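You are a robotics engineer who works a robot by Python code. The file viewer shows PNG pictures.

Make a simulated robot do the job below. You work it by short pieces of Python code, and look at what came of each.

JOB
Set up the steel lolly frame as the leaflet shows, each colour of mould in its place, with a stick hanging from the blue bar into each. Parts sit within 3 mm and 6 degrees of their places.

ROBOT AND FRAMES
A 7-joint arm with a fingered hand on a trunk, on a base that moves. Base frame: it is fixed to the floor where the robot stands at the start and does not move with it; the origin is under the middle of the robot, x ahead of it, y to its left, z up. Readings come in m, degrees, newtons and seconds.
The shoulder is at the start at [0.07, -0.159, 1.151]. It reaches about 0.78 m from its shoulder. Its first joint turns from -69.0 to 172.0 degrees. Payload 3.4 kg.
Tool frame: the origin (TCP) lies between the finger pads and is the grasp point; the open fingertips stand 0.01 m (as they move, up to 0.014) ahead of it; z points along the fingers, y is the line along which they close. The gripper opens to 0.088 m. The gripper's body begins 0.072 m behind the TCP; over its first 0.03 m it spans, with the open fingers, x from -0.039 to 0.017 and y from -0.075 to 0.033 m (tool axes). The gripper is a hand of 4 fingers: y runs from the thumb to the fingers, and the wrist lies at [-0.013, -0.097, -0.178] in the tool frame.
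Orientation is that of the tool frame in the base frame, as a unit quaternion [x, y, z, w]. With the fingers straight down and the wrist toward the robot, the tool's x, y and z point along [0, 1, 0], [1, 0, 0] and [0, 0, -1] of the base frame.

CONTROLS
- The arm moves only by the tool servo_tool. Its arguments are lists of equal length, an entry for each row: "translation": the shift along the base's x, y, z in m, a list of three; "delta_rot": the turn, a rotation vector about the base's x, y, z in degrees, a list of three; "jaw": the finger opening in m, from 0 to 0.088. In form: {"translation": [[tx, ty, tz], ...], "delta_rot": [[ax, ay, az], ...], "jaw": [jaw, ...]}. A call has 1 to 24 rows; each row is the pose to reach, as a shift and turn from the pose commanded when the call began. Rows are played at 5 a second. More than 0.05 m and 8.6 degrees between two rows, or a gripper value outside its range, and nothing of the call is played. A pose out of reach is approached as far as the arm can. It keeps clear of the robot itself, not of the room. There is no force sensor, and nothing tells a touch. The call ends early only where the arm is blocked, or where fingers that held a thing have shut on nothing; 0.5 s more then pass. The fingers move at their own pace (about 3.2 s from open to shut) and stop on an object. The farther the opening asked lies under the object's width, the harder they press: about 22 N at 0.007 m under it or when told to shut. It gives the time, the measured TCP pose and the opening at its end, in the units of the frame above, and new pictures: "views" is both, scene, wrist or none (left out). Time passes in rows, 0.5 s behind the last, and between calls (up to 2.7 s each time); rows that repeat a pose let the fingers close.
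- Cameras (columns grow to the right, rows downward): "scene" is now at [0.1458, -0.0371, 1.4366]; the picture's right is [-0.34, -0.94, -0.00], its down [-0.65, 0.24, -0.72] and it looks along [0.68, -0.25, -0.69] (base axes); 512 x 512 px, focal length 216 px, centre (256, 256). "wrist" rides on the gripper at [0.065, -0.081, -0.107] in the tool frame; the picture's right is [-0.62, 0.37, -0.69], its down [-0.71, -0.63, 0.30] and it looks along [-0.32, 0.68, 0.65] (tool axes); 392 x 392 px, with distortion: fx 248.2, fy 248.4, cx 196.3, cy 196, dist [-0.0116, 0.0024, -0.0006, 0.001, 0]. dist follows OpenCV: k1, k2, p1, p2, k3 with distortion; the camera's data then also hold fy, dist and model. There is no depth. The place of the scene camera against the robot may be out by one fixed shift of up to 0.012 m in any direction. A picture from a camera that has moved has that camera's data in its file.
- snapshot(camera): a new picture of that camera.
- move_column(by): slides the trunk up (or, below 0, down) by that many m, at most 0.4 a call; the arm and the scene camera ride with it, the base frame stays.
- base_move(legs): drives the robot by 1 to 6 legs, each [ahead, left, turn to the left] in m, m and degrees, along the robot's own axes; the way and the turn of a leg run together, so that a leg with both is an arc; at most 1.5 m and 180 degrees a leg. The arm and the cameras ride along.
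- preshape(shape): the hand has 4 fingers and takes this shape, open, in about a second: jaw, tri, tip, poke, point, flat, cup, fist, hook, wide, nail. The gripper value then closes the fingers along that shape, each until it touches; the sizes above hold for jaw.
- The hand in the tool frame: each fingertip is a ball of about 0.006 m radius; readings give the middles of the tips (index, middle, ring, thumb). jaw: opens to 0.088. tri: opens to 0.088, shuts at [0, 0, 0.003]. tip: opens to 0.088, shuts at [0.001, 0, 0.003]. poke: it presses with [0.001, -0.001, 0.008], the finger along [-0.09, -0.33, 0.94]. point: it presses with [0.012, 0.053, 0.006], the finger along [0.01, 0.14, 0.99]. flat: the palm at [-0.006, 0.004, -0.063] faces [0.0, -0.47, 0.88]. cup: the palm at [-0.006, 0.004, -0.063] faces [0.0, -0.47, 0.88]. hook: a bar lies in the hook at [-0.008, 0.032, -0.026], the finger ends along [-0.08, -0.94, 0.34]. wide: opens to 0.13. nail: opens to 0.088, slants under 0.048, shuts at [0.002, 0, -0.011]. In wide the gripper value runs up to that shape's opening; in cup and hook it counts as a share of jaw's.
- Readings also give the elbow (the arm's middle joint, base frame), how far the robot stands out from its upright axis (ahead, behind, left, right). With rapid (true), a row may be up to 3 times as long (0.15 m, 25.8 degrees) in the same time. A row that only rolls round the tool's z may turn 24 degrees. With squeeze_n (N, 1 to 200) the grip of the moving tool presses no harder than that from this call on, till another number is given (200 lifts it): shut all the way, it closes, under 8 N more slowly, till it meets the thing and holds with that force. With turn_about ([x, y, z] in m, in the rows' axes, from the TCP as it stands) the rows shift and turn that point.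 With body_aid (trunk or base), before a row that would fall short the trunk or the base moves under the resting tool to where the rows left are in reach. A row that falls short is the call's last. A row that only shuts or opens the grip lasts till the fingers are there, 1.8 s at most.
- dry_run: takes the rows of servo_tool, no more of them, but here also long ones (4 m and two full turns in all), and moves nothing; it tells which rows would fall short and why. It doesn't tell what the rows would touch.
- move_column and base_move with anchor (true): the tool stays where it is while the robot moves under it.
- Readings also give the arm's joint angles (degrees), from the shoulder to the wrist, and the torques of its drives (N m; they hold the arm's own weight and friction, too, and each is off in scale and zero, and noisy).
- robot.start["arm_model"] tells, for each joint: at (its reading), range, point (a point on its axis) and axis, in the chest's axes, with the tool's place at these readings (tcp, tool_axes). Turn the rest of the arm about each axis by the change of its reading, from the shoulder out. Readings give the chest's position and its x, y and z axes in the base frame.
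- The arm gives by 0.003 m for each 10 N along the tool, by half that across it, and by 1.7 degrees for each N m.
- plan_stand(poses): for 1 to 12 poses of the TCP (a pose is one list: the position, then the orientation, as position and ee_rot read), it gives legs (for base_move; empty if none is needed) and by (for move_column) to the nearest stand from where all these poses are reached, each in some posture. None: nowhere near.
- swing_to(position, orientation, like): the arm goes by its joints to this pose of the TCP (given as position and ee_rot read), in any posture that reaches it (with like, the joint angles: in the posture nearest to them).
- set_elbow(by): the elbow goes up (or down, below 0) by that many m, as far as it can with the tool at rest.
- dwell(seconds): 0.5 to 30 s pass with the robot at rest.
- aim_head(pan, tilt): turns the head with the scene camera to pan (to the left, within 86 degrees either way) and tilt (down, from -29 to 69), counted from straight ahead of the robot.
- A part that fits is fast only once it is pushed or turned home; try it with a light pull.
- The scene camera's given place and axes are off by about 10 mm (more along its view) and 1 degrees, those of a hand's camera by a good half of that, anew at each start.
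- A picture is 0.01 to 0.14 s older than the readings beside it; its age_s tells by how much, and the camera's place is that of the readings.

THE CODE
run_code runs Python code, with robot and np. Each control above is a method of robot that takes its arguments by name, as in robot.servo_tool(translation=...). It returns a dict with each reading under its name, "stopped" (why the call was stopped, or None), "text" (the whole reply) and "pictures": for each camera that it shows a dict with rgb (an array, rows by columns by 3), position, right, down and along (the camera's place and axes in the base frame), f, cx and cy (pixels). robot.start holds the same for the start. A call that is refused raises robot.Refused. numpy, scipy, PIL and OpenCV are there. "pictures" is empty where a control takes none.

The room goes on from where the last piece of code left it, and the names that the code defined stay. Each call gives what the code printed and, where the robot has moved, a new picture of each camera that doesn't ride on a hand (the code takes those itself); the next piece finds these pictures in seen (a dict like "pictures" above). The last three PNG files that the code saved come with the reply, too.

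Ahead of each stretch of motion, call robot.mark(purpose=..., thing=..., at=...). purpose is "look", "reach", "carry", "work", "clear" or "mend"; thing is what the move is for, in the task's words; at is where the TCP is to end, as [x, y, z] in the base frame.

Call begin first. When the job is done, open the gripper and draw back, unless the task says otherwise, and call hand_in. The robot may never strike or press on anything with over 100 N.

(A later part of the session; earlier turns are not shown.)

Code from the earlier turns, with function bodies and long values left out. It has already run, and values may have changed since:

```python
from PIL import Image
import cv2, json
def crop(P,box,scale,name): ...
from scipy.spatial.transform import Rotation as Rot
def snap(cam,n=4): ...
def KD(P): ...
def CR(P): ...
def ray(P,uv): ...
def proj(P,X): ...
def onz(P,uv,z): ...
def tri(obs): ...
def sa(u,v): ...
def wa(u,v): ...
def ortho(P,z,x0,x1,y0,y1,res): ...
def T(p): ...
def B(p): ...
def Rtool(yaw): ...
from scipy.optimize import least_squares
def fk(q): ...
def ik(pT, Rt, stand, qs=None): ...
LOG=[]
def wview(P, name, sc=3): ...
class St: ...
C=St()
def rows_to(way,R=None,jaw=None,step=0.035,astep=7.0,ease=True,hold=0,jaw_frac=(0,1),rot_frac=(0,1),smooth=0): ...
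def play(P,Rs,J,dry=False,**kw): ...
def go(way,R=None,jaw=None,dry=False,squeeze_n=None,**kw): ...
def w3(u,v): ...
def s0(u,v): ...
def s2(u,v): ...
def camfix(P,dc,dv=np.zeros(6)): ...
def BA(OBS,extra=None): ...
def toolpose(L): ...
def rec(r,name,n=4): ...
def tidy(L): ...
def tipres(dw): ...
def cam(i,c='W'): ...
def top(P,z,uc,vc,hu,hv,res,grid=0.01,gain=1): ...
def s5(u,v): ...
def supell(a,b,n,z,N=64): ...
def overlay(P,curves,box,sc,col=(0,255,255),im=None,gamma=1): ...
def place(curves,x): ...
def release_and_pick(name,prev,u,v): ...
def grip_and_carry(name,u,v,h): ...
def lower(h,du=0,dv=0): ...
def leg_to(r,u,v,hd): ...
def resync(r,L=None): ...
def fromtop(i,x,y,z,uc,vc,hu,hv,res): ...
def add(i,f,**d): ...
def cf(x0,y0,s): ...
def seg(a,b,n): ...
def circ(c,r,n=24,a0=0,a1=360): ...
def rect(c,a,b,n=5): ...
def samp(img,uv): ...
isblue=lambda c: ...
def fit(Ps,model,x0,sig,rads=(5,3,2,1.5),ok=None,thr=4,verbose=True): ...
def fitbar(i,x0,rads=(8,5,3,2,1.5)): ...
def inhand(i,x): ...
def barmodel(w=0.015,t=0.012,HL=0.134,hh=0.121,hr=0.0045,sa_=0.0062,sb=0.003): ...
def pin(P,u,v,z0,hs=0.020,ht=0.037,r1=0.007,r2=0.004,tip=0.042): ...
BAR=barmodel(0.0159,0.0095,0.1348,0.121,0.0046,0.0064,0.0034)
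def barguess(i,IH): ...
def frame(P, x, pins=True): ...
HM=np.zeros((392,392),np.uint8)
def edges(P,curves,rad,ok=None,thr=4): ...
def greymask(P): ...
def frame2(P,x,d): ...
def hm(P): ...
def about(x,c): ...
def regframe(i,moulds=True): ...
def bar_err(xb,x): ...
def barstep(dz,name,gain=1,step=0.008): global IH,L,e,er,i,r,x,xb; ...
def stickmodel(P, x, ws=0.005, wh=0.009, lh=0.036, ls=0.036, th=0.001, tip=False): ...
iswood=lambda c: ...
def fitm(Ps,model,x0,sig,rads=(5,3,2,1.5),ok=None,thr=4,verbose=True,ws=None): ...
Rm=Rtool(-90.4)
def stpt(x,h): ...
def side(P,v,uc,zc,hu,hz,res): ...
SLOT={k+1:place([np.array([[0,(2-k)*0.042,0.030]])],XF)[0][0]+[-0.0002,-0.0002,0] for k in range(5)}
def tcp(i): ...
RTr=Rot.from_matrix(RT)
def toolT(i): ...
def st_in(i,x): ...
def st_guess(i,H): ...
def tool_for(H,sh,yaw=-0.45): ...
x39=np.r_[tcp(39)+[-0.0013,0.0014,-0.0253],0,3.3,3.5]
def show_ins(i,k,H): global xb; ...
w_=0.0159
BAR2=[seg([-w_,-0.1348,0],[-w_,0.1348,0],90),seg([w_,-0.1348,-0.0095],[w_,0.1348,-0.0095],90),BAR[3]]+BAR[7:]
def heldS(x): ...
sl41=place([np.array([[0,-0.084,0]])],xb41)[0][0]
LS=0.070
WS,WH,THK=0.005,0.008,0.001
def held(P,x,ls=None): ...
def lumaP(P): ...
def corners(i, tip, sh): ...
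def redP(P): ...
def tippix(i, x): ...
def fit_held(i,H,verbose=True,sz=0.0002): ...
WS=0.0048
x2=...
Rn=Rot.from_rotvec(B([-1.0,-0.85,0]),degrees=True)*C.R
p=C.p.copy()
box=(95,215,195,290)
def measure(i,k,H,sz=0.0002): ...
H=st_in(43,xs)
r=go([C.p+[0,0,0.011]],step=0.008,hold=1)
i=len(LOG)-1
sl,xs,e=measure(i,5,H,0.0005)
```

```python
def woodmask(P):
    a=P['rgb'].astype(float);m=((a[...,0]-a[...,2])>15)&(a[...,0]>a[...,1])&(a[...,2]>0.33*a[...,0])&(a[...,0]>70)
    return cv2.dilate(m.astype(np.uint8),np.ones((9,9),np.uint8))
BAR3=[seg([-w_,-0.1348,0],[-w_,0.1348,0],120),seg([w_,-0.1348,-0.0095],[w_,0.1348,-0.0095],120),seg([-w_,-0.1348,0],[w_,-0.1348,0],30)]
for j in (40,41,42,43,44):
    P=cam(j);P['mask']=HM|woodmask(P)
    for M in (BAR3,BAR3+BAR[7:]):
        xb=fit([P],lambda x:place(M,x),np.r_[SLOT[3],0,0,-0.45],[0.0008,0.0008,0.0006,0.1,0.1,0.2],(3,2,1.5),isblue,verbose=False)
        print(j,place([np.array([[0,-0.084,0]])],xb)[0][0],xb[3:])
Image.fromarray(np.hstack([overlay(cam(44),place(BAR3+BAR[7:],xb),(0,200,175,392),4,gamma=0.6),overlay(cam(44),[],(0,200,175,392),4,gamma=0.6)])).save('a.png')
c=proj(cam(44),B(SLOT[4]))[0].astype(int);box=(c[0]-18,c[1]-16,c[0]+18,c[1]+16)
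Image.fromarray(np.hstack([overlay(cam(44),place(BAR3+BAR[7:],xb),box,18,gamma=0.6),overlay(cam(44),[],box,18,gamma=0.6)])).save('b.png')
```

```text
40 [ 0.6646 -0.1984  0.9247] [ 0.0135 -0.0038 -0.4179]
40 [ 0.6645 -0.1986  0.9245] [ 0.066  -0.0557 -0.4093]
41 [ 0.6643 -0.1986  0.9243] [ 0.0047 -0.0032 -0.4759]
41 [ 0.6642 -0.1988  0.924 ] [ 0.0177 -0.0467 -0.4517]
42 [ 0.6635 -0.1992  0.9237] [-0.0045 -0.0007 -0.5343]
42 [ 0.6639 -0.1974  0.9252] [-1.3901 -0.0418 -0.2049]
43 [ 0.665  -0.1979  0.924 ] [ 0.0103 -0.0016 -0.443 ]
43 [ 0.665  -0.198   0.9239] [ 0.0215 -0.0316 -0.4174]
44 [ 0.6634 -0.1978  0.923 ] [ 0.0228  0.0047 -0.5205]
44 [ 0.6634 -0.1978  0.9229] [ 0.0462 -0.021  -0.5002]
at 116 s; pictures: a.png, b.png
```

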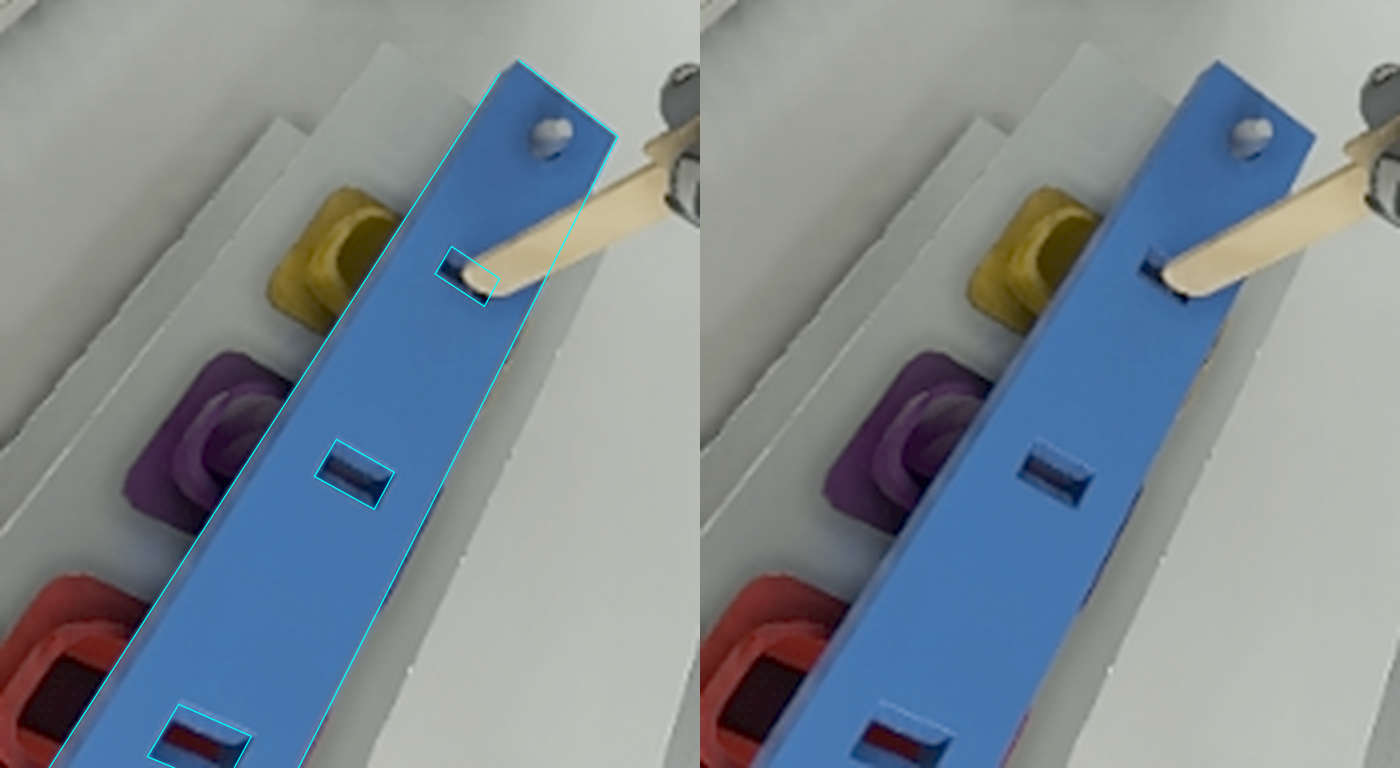

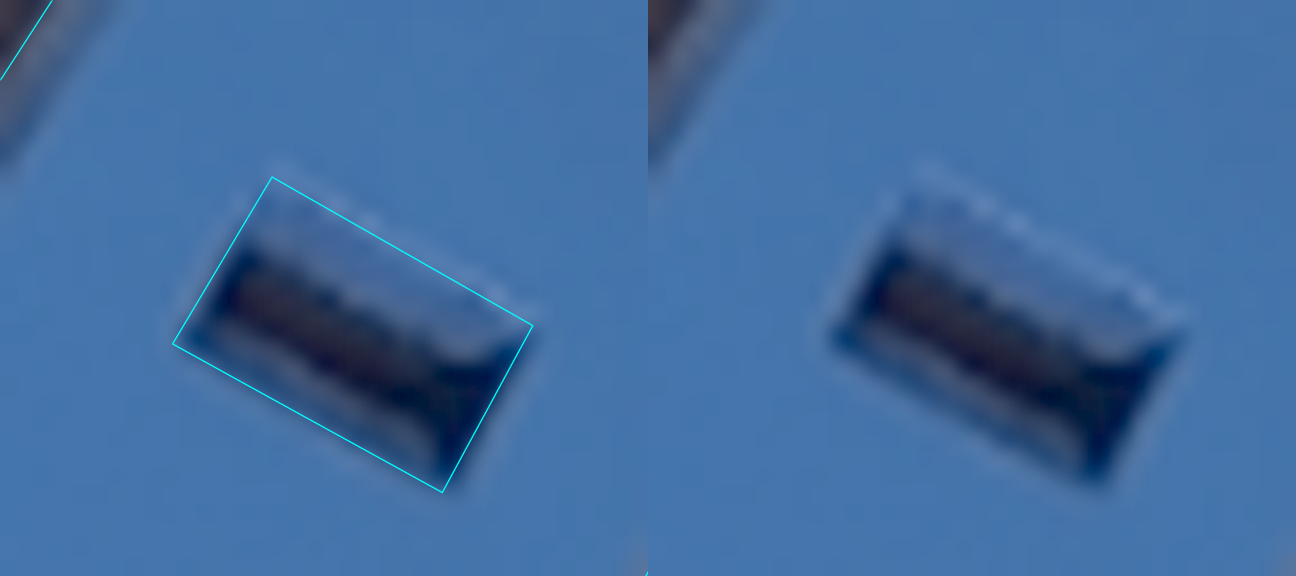

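```python
def barfit(i):
    P=cam(i);P['mask']=HM|woodmask(P)
    xb=fit([P],lambda x:place(BAR3,x),np.r_[SLOT[3]+[-0.0003,-0.0002,0.0005],0,0,-0.47],[0.0008,0.0008,0.0006,0.03,0.03,0.1],(3,2,1.5),isblue,verbose=False)
    xb2=fit([P],lambda x:place(BAR3+BAR[7:],x),xb,[0.0008,0.0008,0.0006,0.02,0.02,0.1],(0.9,0.8),isblue,verbose=False)
    print('bar',xb,'with slots',(xb2-xb)[:3]*1000,xb2[3:]);return xb2
def measure(i,k,H,sz=0.0002):
    xb=barfit(i)
    sl=place([np.array([[0,(3-k)*0.042,0]])],xb)[0][0]
    xs=fit_held(i,H,False,sz);e=stpt(xs,-LS)-sl;print(i,'slot',sl,'tcp-slot',(tcp(i)-sl)*1000,'\n  tip-slot',e*1000,'rot',xs[3:],'in hand',st_in(i,xs)[0]*1000)
    box=(65,200,185,340)
    Image.fromarray(np.hstack([overlay(cam(i),held(None,xs)+place(BAR3+BAR[7:],xb),box,6,gamma=0.8),overlay(cam(i),[],box,6,gamma=0.8)])).save('a.png')
    return sl,xs,e
sl,xs,e=measure(44,5,H,0.0005);H=st_in(44,xs)
def align(xs,e,i,dz,yaw=True):
    # tool move that sets the stick upright with its tip dz over the slot's middle
    rv=-np.array([xs[3],xs[4],(xs[5]+0.47)*yaw]);dR=Rot.from_rotvec(rv,degrees=True);arm=stpt(xs,-LS)-tcp(i)
    return C.p-(dR.apply(arm)-arm)-e+[0,0,dz],Rot.from_rotvec(B(rv),degrees=True)*C.R
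p,Rn=align(xs,e,44,0.005,False);print(p-C.p)
r=go([p],Rn,astep=2,hold=1);print(r['fingertips'])
L=rec(r,'mend slot5 d',8);i=len(LOG)-1
sl,xs,e=measure(i,5,H)
```

```text
bar [ 0.6642 -0.1137  0.9231  0.0022  0.0004 -0.5143] with slots [-0.1089 -0.119  -0.1763] [ 0.0033 -0.0004 -0.485 ]
44 slot [ 0.6634 -0.1978  0.9229] tcp-slot [-0.3881 -0.7366 90.3698] 
  tip-slot [0.0125 3.6804 7.9063] rot [ 2.5237  0.0155 -1.5354] in hand [-0.7626 -2.0367 12.4189]
[-0.     -0.     -0.0028]
t 117.3 cmd [ 0.6634 -0.2006  1.0115] meas-cmd mm [ 0.6  0.4 -0.7] rot [-0.09 -0.03  0.03] open 0.0 q [143.2, 40.5, 29.4, 116.0, -83.4, -96.3, 157.5]
[[0.0077, 0.0032, 0.004], [-0.0079, 0.0046, 0.0027], [-0.0203, -0.0031, -0.0548], [-0.0007, -0.0056, 0.0009]]
view 45
bar [ 0.6647 -0.1139  0.9234  0.0027  0.0001 -0.443 ] with slots [-0.1777 -0.3626 -0.4364] [ 0.0072 -0.0007 -0.4152]
45 slot [ 0.6639 -0.1983  0.9229] tcp-slot [ 0.2016 -0.9725 87.6922] 
  tip-slot [0.9257 0.0586 5.0672] rot [ 0.0555 -0.6707 -1.0429] in hand [-1.2848 -2.1783 12.4124]
at 117 s; pictures: scene, a.png
```

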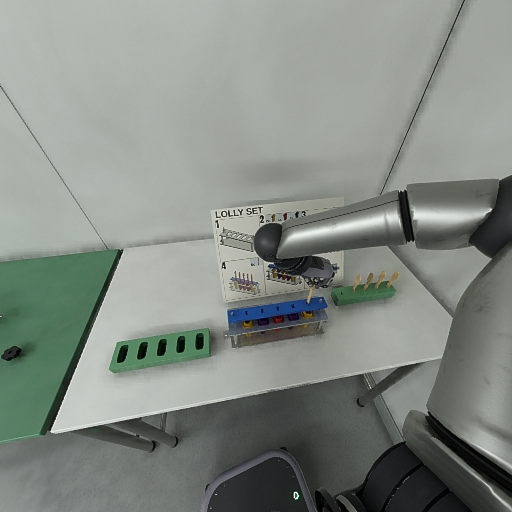

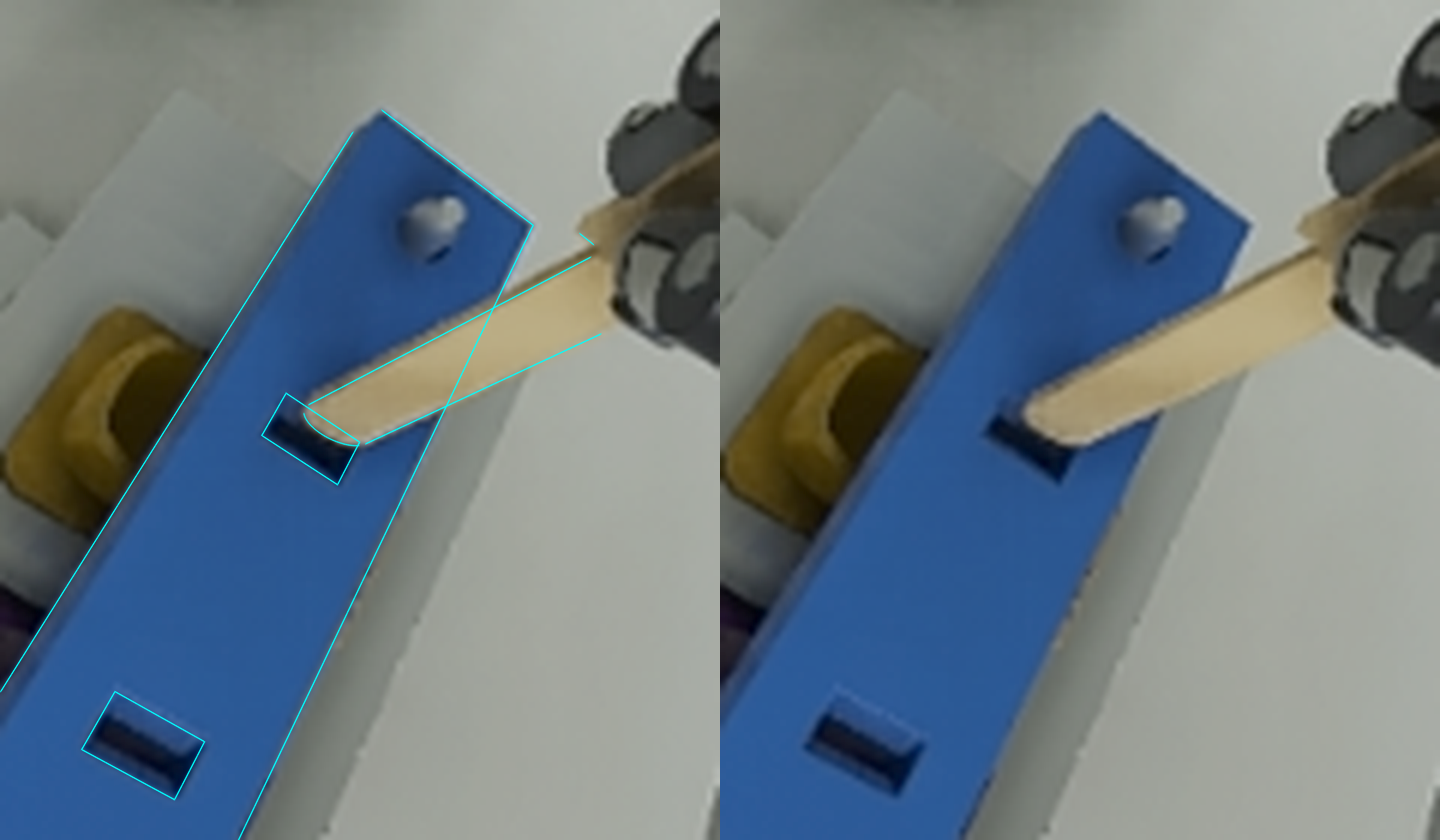

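```python
H=st_in(45,xs)
robot.mark(purpose='carry',thing='stick',at=list(B(SLOT[5]+[0,0,0.014])))
r=go([C.p+[-0.0005,0,-0.012]],step=0.006,hold=1);print(r['fingertips'],r['joint torques'])
L=rec(r,'tip in slot5',6);i=len(LOG)-1
def cmp(i,H):
    box=(95,215,195,290)
    Image.fromarray(np.hstack([overlay(cam(j),held(None,st_guess(j,H)),box,7) for j in (i-1,i)])).save('a.png')
cmp(i,H)
```

```text
t 118.2 cmd [ 0.6629 -0.2006  0.9995] meas-cmd mm [ 1.8  0.9 -0.1] rot [-0.09 -0.03  0.03] open 0.0 q [141.7, 40.2, 28.8, 116.3, -84.2, -94.8, 158.8]
[[0.0077, 0.0032, 0.004], [-0.0079, 0.0046, 0.0027], [-0.0203, -0.0031, -0.0548], [-0.0007, -0.0056, 0.0009]] [8.66, -3.91, 3.11, -2.01, -0.32, -0.33, 0.04]
view 46
at 118 s; pictures: scene, a.png
```

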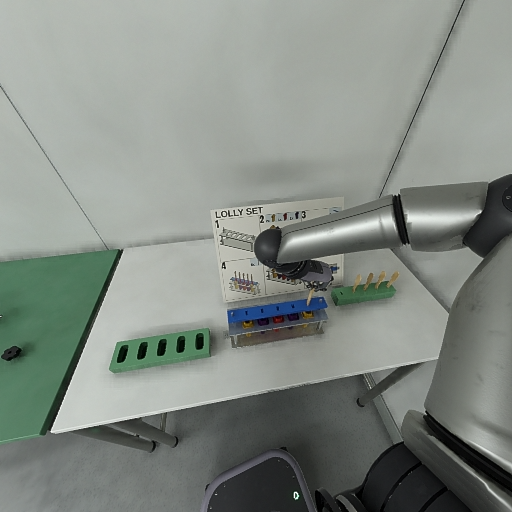

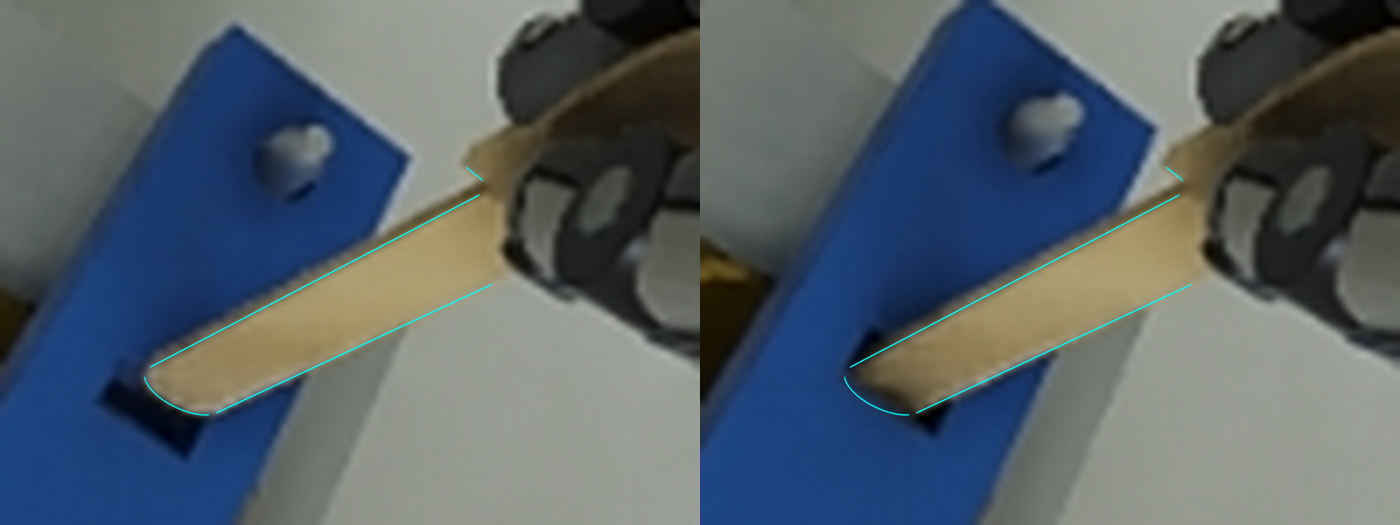

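```python
args=rows_to([C.p+[-0.0003,0,-0.0625]],step=0.016,hold=1)
d=play(*args,dry=True);print(d['text'])
if d['text'].startswith('every row'):
    r=play(*args);print(r['fingertips'],r['joint torques'])
    L=rec(r,'down slot5',6);i=len(LOG)-1;xb=barfit(i);print(tcp(i)-place([np.array([[0,-0.084,0]])],xb)[0][0])
    crop(L['W'],(80,160,250,310),6,'a.png')
```

```text
every row is in reach
fingertips at the last pose, as now bent (base frame): [[0.611, -0.343, 0.934], [0.596, -0.34, 0.934], [0.582, -0.322, 0.989], [0.606, -0.332, 0.934]]
t 119.9 cmd [ 0.6626 -0.2006  0.937 ] meas-cmd mm [0.7 1.2 0.9] rot [-0.08 -0.14  0.04] open 0.0 q [132.6, 38.3, 27.1, 115.8, -88.8, -88.4, 165.2]
[[0.0077, 0.0032, 0.004], [-0.0079, 0.0046, 0.0027], [-0.0203, -0.0031, -0.0548], [-0.0007, -0.0056, 0.0009]] [8.46, -3.13, 2.56, -1.15, 0.13, -0.31, -0.01]
view 47
bar [ 0.6645 -0.1142  0.9237  0.0022  0.     -0.4198] with slots [-0.0852 -0.2416 -0.1562] [ 0.0061  0.0003 -0.411 ]
[-0.0008 -0.0008  0.0137]
at 120 s; pictures: scene, a.png
```

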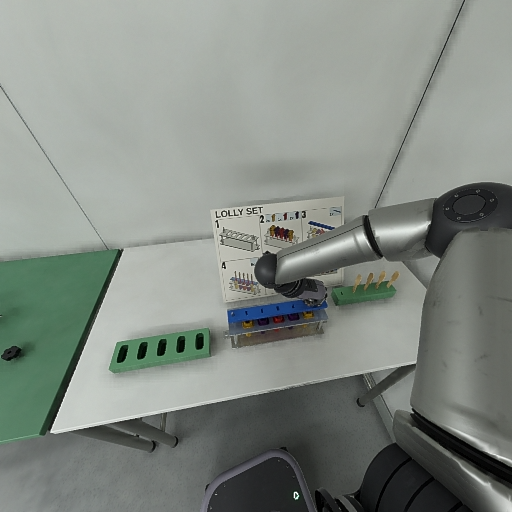

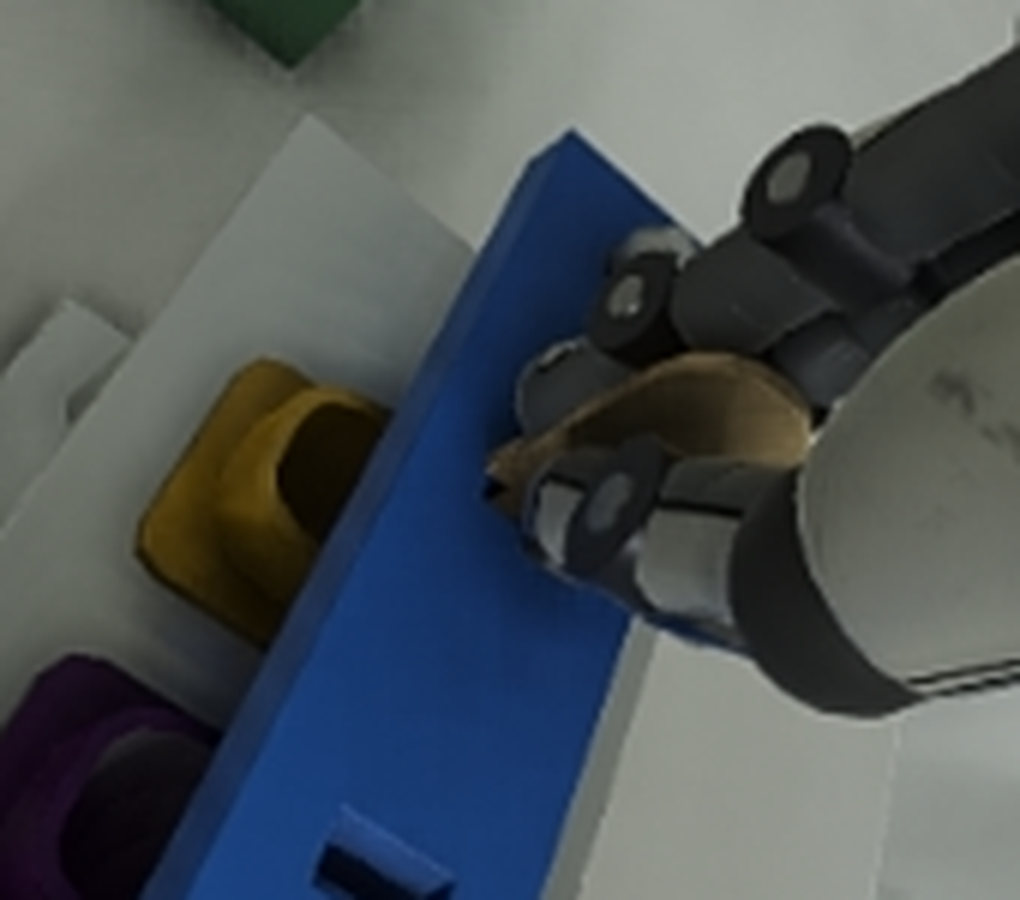

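```python
bias=np.array([0.0008,0.0007,-0.0004])
STK={2:np.r_[0.7264,-0.3847,0.8956,0,3.0,-0.4],3:np.r_[0.7260,-0.4245,0.8956,0,3.0,-0.4],4:np.r_[0.7257,-0.4645,0.8956,0,3.0,-0.4],5:np.r_[0.7200,-0.5045,0.8956,0,-2.6,-0.4]}
def pickpose(x):
    R=Rot.from_rotvec(B([0,x[4],0]),degrees=True)*Rm
    return stpt(x,0.0245)+[0,-0.0013,0],R
def release_stick(n):
    global L,i,r
    robot.mark(purpose='clear',thing='stick',at=list(B([C.p[0],C.p[1],0.99])))
    r=go([C.p],jaw=0.02);rec(r,'released',3)
    p,R=pickpose(STK[n]);p=p-bias
    robot.mark(purpose='reach',thing='stick',at=list(B(p)))
    r=go([[C.p[0],C.p[1],0.972],[C.p[0],C.p[1],1.0],[p[0],p[1],1.0],p+[0,0,0.03]],R,step=0.035,rot_frac=(0.2,0.9),smooth=2,hold=1)
    L=rec(r,'hover st%d'%n,6);i=len(LOG)-1
    x=STK[n];P=cam(i)
    Image.fromarray(overlay(P,stickmodel(P,x,WS,WH,0.035),(110,190,210,280),10)).save('b.png')
    crop(L['S'],(215,265,410,355),6,'c.png')
release_stick(2)
```

```text
t 121.1 cmd [ 0.6626 -0.2006  0.937 ] meas-cmd mm [-0.2  1.5  1.2] rot [-0.1   0.09  0.03] open 0.0199 q [132.5, 38.3, 27.1, 115.9, -88.8, -88.4, 165.2]
view 48
t 123.9 cmd [ 0.7269 -0.3867  0.9505] meas-cmd mm [ 0.1  1.8 -0.1] rot [-0.08 -0.13 -0.18] open 0.0208 q [138.3, 57.1, 16.0, 88.8, -96.5, -81.2, 119.4]
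view 49
at 124 s; pictures: scene, b.png, c.png
```

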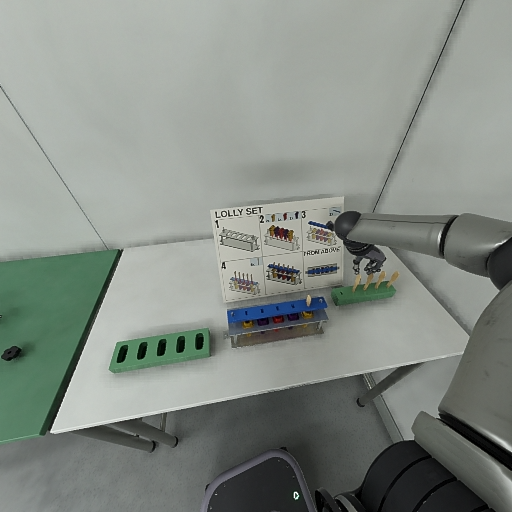

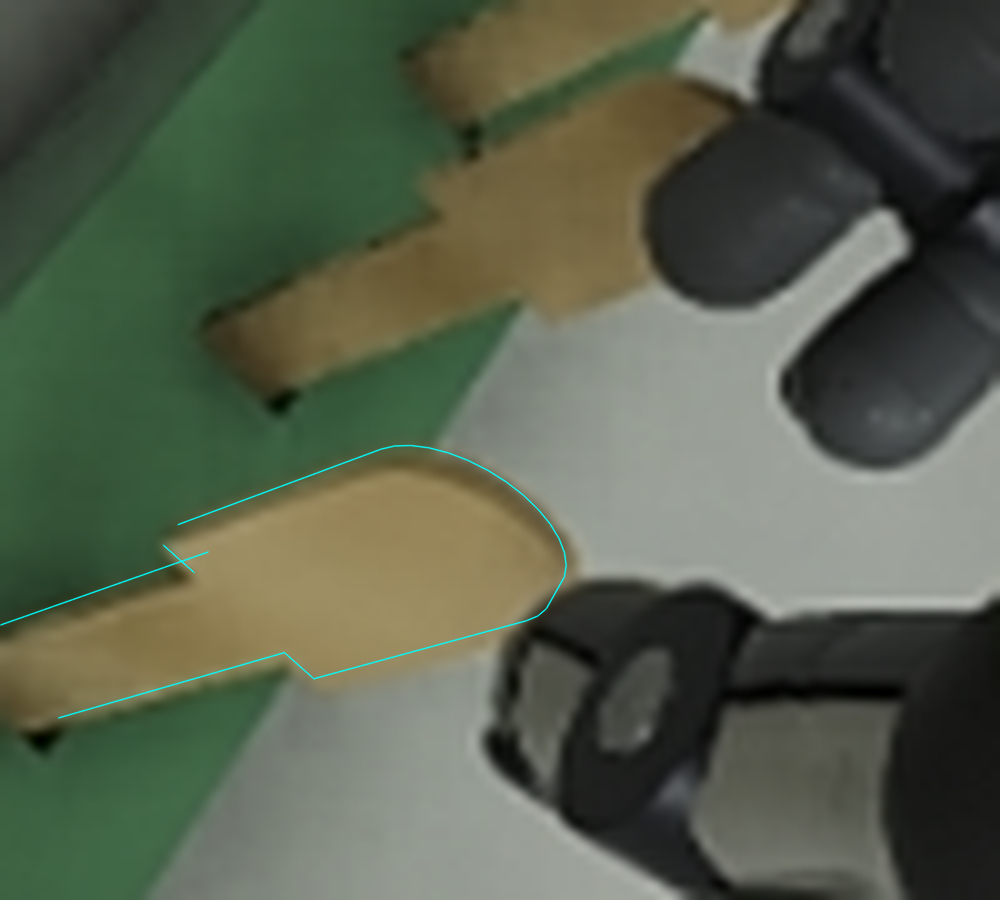

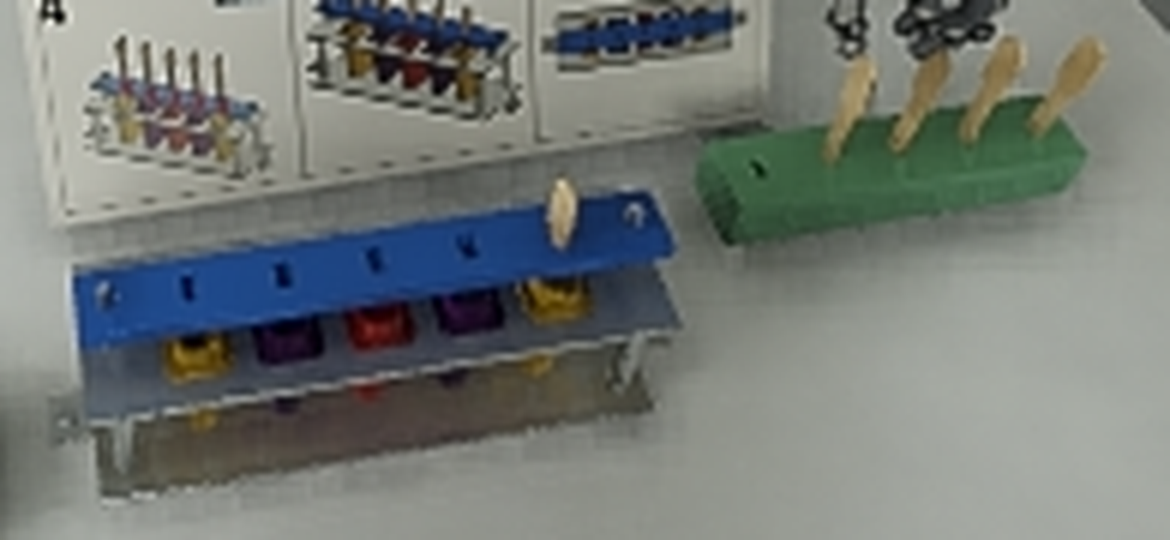

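```python
bh=cf(110,190,10)
def grip_stick(n,c1,c2):
    global r,L,i,H,xs
    i=len(LOG)-1;x=STK[n].copy();P=cam(i);dz=0.0084*np.sin(np.radians(x[4]))
    a=T(onz(P,bh(*c1),x[2]-dz));b=T(onz(P,bh(*c2),x[2]+dz));seen_=(a+b)/2-[0,0.001,0]
    print('seen',seen_,'width',np.linalg.norm(a-b),'tcp-cmd',(tcp(i)-C.p)*1000)
    x[:2]=seen_[:2];p,R=pickpose(x);p1=p-(tcp(i)-C.p);p0=pickpose(STK[n])[0]-bias;print('diff',(p1-p0)*1000);p=0.7*p1+0.3*p0
    r=go([p],R,step=0.014,hold=1)
    r=go([C.p],jaw=0.0,squeeze_n=8);print(r['fingertips'])
    L=rec(r,'grip st%d'%n,4);crop(L['W'],(110,190,230,290),7,'b.png')
    k=6-n;robot.mark(purpose='carry',thing='stick',at=list(B(SLOT[k]+[0,0,0.025])))
    du=0.032*np.sin(np.radians(x[4]))
    r=go([p+[du,0,0.032],p+[du,0,0.11]],step=0.025);print(r['fingertips'])
    L=rec(r,'up st%d'%n,6);i=len(LOG)-1;tidy(L)
    H0=(np.array([-0.0003,-0.0018,0.0245]),(RTr.inv()*Rm).inv()*Rot.from_euler('z',2.5,degrees=True))
    xs=fit_held(i,H0,True,0.001);H=st_in(i,xs);print(H[0]*1000,(RTr.inv()*Rm*H[1]).as_rotvec(degrees=True))
    Image.fromarray(overlay(cam(i),held(None,xs),(100,220,180,280),11)).save('a.png')
grip_stick(2,(162,547),(322,692))
```

```text
seen [ 0.7258 -0.3844  0.8956] width 0.017171653353159354 tcp-cmd [ 0.27    1.9515 -0.1129]
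diff [-0.1075 -0.9852 -0.2871]
t 124.9 cmd [ 0.7268 -0.3874  0.9203] meas-cmd mm [ 1.2  0.9 -0.1] rot [-0.07 -0.13 -0.07] open 0.0208 q [133.4, 56.3, 15.9, 87.8, -96.8, -77.2, 121.7]
t 126.4 cmd [ 0.7268 -0.3874  0.9203] meas-cmd mm [ 1.   0.8 -0.2] rot [-0.07 -0.13 -0.07] open 0.0 q [133.4, 56.3, 15.9, 87.8, -96.8, -77.2, 121.7]
[[0.0083, 0.0026, 0.0033], [-0.0085, 0.0043, 0.0029], [-0.0208, -0.0063, -0.0488], [-0.0011, -0.0071, 0.0026]]
view 50
t 128.2 cmd [ 0.7285 -0.3874  1.0303] meas-cmd mm [ 1.2 -0.2 -1. ] rot [-0.08 -0.13 -0.18] open 0.0 q [148.4, 56.0, 16.6, 86.9, -93.7, -89.7, 111.7]
[[0.0083, 0.0026, 0.0033], [-0.0085, 0.0043, 0.0029], [-0.0208, -0.004, -0.0547], [-0.0001, -0.0072, 0.0017]]
view 51
fit n [109] med px 0.09 [ 0.7287 -0.3845  1.0041  1.3222  2.683   2.1676]
[ 0.1469 -2.3969 25.7178] [ 1.3653 -0.1518  2.4754]
at 128 s; pictures: scene, b.png, a.png
```

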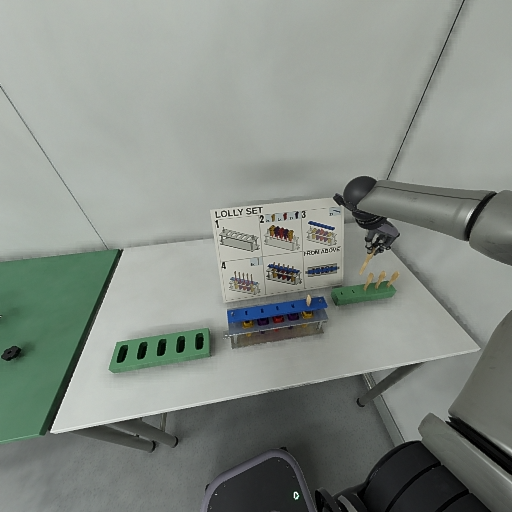

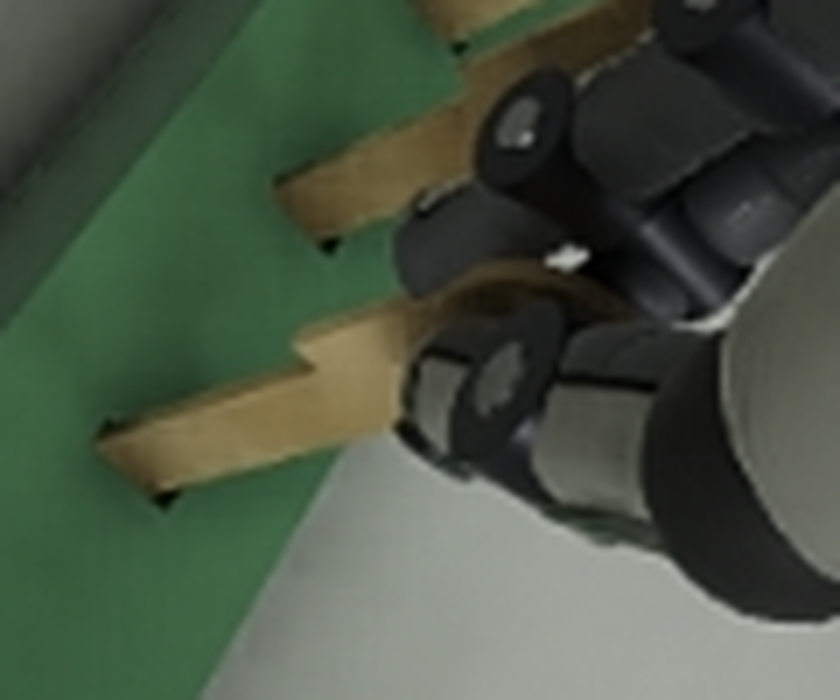

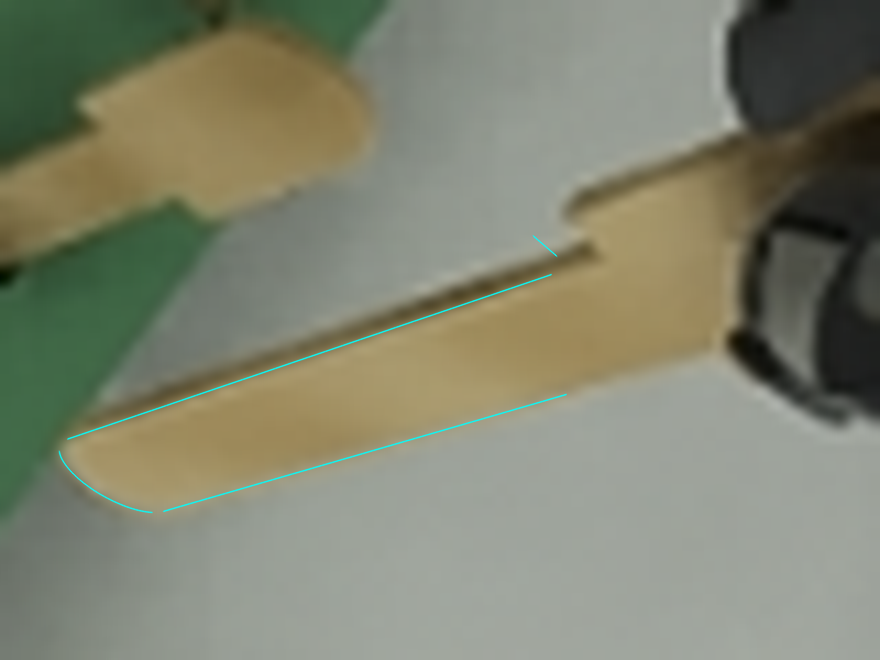

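```python
WH=0.0084
def shoulderpix(i,x):
    P=cam(i);zs=np.arange(-0.007,0.008,0.0001);prof=0
    for xx in (WS+0.0022,WS+0.0027,WS+0.0032):
        X=place([np.c_[np.full(len(zs),xx),np.full(len(zs),THK),zs]],x)[0];prof=prof+samp(P['rgb'].astype(float),proj(P,B(X)))/3
    g=np.linalg.norm(prof[14:]-prof[:-14],axis=1)*((prof[14:,0]-prof[14:,2])>(prof[:-14,0]-prof[:-14,2]));k=np.argmax(g);w=np.clip(g-0.6*g[k],0,None)*(abs(np.arange(len(g))-k)<20);z=(w*zs[7:-7]).sum()/w.sum()
    return z
def fit_held(i,H,verbose=True,sz=0.0005):
    P=cam(i);x0=st_guess(i,H);tp_=tippix(i,x0);Q=redP(P)
    gp=tcp(i)+toolT(i).apply([0,0,0.003]);h=(gp-x0[:3])@Rot.from_rotvec(x0[3:],degrees=True).apply([0,0,1]);piv=stpt(x0,h)
    def sw(a): R=Rot.from_rotvec([a[0],a[1],0],degrees=True);return np.r_[piv+R.apply(x0[:3]-piv),(R*Rot.from_rotvec(x0[3:],degrees=True)).as_rotvec(degrees=True)]
    a=least_squares(lambda a:proj(P,B(stpt(sw(a),-LS+0.007)+[0,0.0007,0]))[0]-tp_,[0,0]).x;x=sw(a)
    x=fitm([Q],lambda P,x:held(P,x)[1:3],x,[0.0001,0.0001,0.0001,2,2,0.3],(2,),verbose=False)
    for rad in (1.3,1.0):
        sp=np.array([[WS+0.0027,THK,0.]]);z=shoulderpix(i,x);uv=proj(P,B(place([sp+[0,0,z]],x)[0]))[0]
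        t=proj(P,B(place([sp+[0.001,0,z]],x)[0]))[0]-uv;nn=np.array([-t[1],t[0]])/np.linalg.norm(t)
        ii,q,n=edges(Q,held(P,x)[:3],rad)
        def f(x):
            g=toolT(i).inv().apply(stpt(x,h)-tcp(i))
            return np.r_[((proj(P,B(np.vstack(held(P,x)[:3]))[ii])-q)*n).sum(1)/1.0,(proj(P,B(place([sp],x)[0]))[0]-uv)@nn/0.25,(g[1]+0.0013)/0.0003,(st_in(i,x)[0][2]-H[0][2])/sz,(x[5]-x0[5])/1.0]
        s=least_squares(f,x,x_scale=[.001]*3+[1]*3);x=s.x
    if verbose: print('res',s.fun[-4:],np.median(abs(s.fun[:-4])))
    return x
H0=(np.array([-0.0003,-0.0015,0.0245]),(RTr.inv()*Rm).inv()*Rot.from_euler('z',2.5,degrees=True))
for j,HH,sz in((40,st_in(39,x39),0.0005),(41,st_in(41,np.r_[tcp(41)+[0.0005,0.001,-0.013],1.7,0,0]),0.002),(43,st_in(41,np.r_[tcp(41)+[0.0005,0.001,-0.013],4,0,0]),0.002)):
    sl,xs,e=measure(j,5,HH,sz)
xs=fit_held(51,H0);H=st_in(51,xs);print(H[0]*1000,(RTr.inv()*Rm*H[1]).as_rotvec(degrees=True))
Image.fromarray(overlay(cam(51),held(None,xs),(100,220,180,280),11)).save('a.png')
def carry_rows(k,H):
    p,R=tool_for(H,SLOT[k]+[-0.0003,-0.0002,LS+0.008]);p=p-np.array([0.0008,0.0009,0])
    return rows_to([[C.p[0],C.p[1]+0.005,1.06],[0.715,p[1]-0.04,1.06],[p[0]+0.004,p[1],1.05],p],R,step=0.035,smooth=2,hold=1)
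args=carry_rows(4,H);print(args[0])
print(play(np.vstack([args[0],args[0][-1]-[0,0,0.078]]),args[1]+[args[1][-1]],np.r_[args[2],0],dry=True)['text'])
```

```text
bar [ 0.6652 -0.1144  0.9246  0.0021 -0.0004 -0.421 ] with slots [-0.1145 -0.1571 -0.2188] [ 0.0052 -0.0023 -0.3949]
40 slot [ 0.6645 -0.1986  0.9244] tcp-slot [  0.2553  -1.2869 103.9178] 
  tip-slot [0.088  1.6722 9.0959] rot [ 1.2067 -0.0056 -0.4358] in hand [-1.5643 -1.5828 24.7827]
bar [ 0.665  -0.1146  0.9243  0.0008 -0.0003 -0.4742] with slots [-0.1276 -0.1643 -0.2208] [ 0.0034 -0.002  -0.441 ]
41 slot [ 0.6642 -0.1987  0.924 ] tcp-slot [-0.5934 -0.4566 83.3115] 
  tip-slot [1.3037 2.7308 0.835 ] rot [ 1.392  -0.7666 -0.6484] in hand [-0.0235 -1.6081 12.5252]
bar [ 0.6657 -0.1139  0.924   0.002  -0.0002 -0.4441] with slots [-0.1078 -0.1089 -0.1468] [ 0.0041 -0.0014 -0.4123]
43 slot [ 0.6649 -0.198   0.9239] tcp-slot [-0.1934 -0.7121 82.6241] 
  tip-slot [0.24   3.1406 1.3885] rot [ 1.935   0.1668 -0.2875] in hand [-0.4401 -2.1318 11.1813]
res [-1.2123  1.5647 -1.6737 -0.6727] 0.0903467775066771
[-0.3506 -1.7817 23.6631] [ 2.5093 -1.1574  1.8883]
[[ 0.7285 -0.3848  1.0458]
 [ 0.7273 -0.3665  1.0553]
 [ 0.7254 -0.3407  1.0585]
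 [ 0.7232 -0.3108  1.06  ]
 [ 0.7209 -0.2786  1.06  ]
 [ 0.7169 -0.2457  1.0596]
 [ 0.7104 -0.2141  1.0587]
 [ 0.6994 -0.1865  1.0566]
 [ 0.6811 -0.1689  1.0518]
 [ 0.6677 -0.1585  1.0403]
 [ 0.6647 -0.1581  1.0249]
 [ 0.6647 -0.1581  1.0249]]
every row is in reach
fingertips at the last pose, as now bent (base frame): [[0.623, -0.302, 0.944], [0.607, -0.298, 0.944], [0.598, -0.285, 1.002], [0.618, -0.29, 0.944]]
at 128 s; pictures: scene, a.png
```

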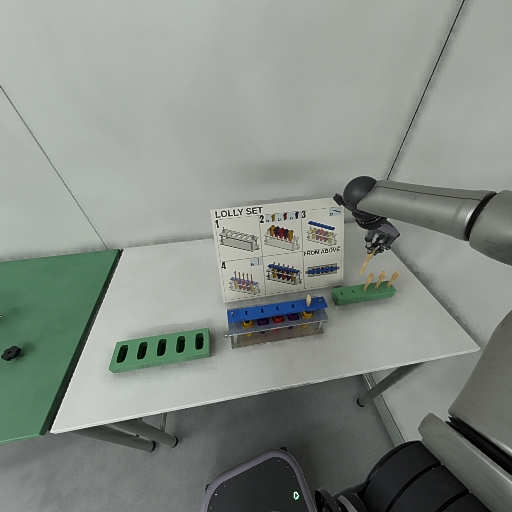

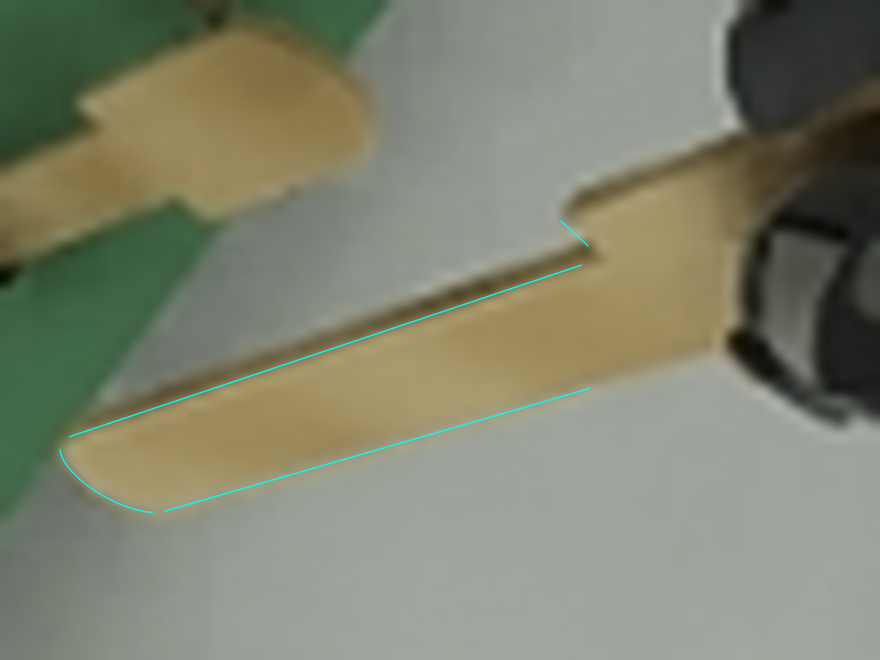

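```python
import inspect
GY=-0.0007
def fit_held(i,H,verbose=True,sz=0.0005):
    P=cam(i);x0=st_guess(i,H);tp_=tippix(i,x0);Q=redP(P)
    gp=tcp(i)+toolT(i).apply([0,0,0.003]);h=(gp-x0[:3])@Rot.from_rotvec(x0[3:],degrees=True).apply([0,0,1]);piv=stpt(x0,h)
    def sw(a): R=Rot.from_rotvec([a[0],a[1],0],degrees=True);return np.r_[piv+R.apply(x0[:3]-piv),(R*Rot.from_rotvec(x0[3:],degrees=True)).as_rotvec(degrees=True)]
    a=least_squares(lambda a:proj(P,B(stpt(sw(a),-LS+0.007)+[0,0.0007,0]))[0]-tp_,[0,0]).x;x=sw(a)
    x=fitm([Q],lambda P,x:held(P,x)[1:3],x,[0.0001,0.0001,0.0001,2,2,0.3],(2,),verbose=False)
    for rad in (1.3,1.0):
        sp=np.array([[WS+0.0027,THK,0.]]);z=shoulderpix(i,x);uv=proj(P,B(place([sp+[0,0,z]],x)[0]))[0]
        t=proj(P,B(place([sp+[0.001,0,z]],x)[0]))[0]-uv;nn=np.array([-t[1],t[0]])/np.linalg.norm(t)
        ii,q,n=edges(Q,held(P,x)[:3],rad)
        def f(x):
            g=toolT(i).inv().apply(stpt(x,h)-tcp(i))
            return np.r_[((proj(P,B(np.vstack(held(P,x)[:3]))[ii])-q)*n).sum(1)/1.0,(proj(P,B(place([sp],x)[0]))[0]-uv)@nn/0.3,(g[1]-GY)/0.00025,(st_in(i,x)[0][2]-H[0][2])/sz,(x[5]-x0[5])/1.0]
        s=least_squares(f,x,x_scale=[.001]*3+[1]*3,loss='soft_l1');x=s.x
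    print('res',s.fun[-4:].round(1),np.median(abs(s.fun[:-4])).round(2))
    return x
sl,xs,e=measure(41,5,st_in(41,np.r_[tcp(41)+[0.0005,0.001,-0.013],1.7,0,0]),0.002)
xs=fit_held(51,H0);H=st_in(51,xs);print(H[0]*1000,(RTr.inv()*Rm*H[1]).as_rotvec(degrees=True))
def carry_stick(k):
    global r,L,i,sl,xs,e,H
    args=carry_rows(k,H)
    d=play(np.vstack([args[0],args[0][-1]-[0,0,0.078]]),args[1]+[args[1][-1]],np.r_[args[2],0],dry=True)['text']
    if not d.startswith('every row'): print(d);return
    r=play(*args);print(r['fingertips']);L=rec(r,'over slot%d'%k,8);i=len(LOG)-1
    sl,xs,e=measure(i,k,H);H=st_in(i,xs)
carry_stick(4)
```

```text
bar [ 0.665  -0.1146  0.9243  0.0008 -0.0003 -0.4742] with slots [-0.1276 -0.1643 -0.2208] [ 0.0034 -0.002  -0.441 ]
res [ 0.1 -0.1  0.2 -0.8] 0.1
41 slot [ 0.6642 -0.1987  0.924 ] tcp-slot [-0.5934 -0.4566 83.3115] 
  tip-slot [ 1.0305  2.404  -0.0251] rot [ 1.5573 -0.8721 -0.7714] in hand [-0.4428 -1.0533 13.3678]
res [-0.8  0.7 -1.1 -0.4] 0.09
[-0.5094 -1.5267 23.9491] [ 2.6452 -1.217   2.2025]
t 130.9 cmd [ 0.6649 -0.1578  1.0252] meas-cmd mm [1.5 0.9 1.3] rot [0.09 0.   0.05] open 0.0 q [143.4, 31.2, 30.4, 109.3, -70.6, -93.7, 150.2]
[[0.0083, 0.0026, 0.0033], [-0.0085, 0.0043, 0.0029], [-0.0208, -0.004, -0.0547], [-0.0001, -0.0072, 0.0017]]
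view 52
bar [ 0.6653 -0.114   0.9241  0.0038  0.0002 -0.4661] with slots [-0.1012 -0.2394 -0.1923] [ 0.012  -0.0008 -0.4421]
res [16.1 -2.   0.5  0.1] 0.11
52 slot [ 0.6648 -0.1563  0.9239] tcp-slot [  1.2568  -0.0657 102.212 ] 
  tip-slot [-0.1254  1.1676  8.1068] rot [ 0.0962  0.6702 -0.3819] in hand [-0.075  -2.1625 24.0451]
at 131 s; pictures: scene, a.png
```

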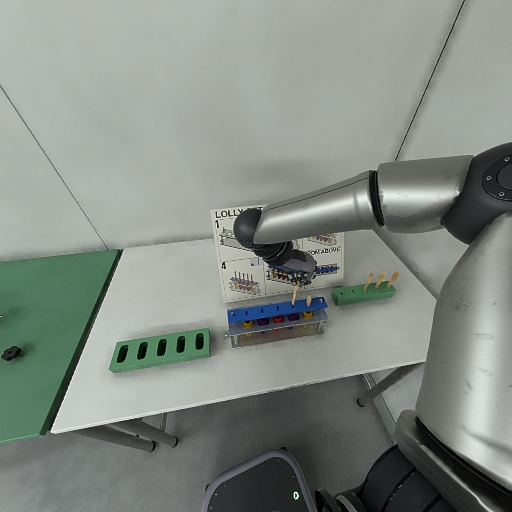

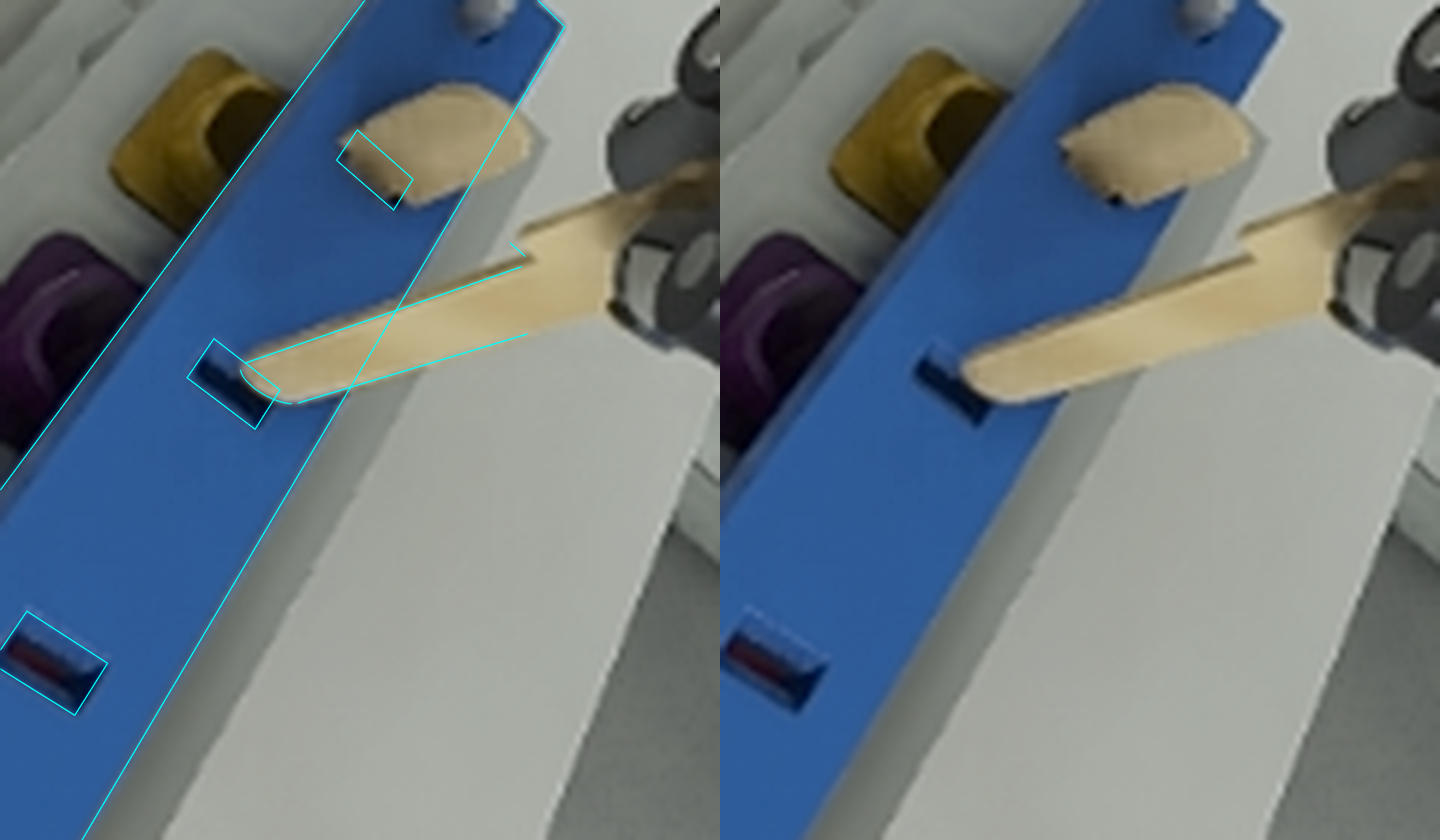

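```python
def enter(e,Rn=None,p=None):
    global r,L,i
    if p is None: p=C.p-e; Rn=C.R
    zs=[0.7*e[2],0.003,-0.002,-0.007,-0.007]
    r=play(np.array([p+[0,0,z] for z in zs]),[Rn]*5,np.zeros(5));print(r['fingertips'],r['joint torques'])
    L=rec(r,'tip in',6);i=len(LOG)-1;cmp(i,H)
enter(e)
```

```text
t 132.2 cmd [ 0.6651 -0.1589  1.0101] meas-cmd mm [-0.4  0.8  0. ] rot [0.31 0.14 0.16] open 0.0 q [141.9, 31.0, 29.4, 109.8, -71.5, -91.7, 151.5]
[[0.0083, 0.0026, 0.0033], [-0.0085, 0.0043, 0.0029], [-0.0208, -0.004, -0.0547], [-0.0001, -0.0072, 0.0017]] [9.32, -2.94, 2.75, -2.36, -0.28, -0.32, 0.05]
view 53
at 132 s; pictures: scene, a.png
```

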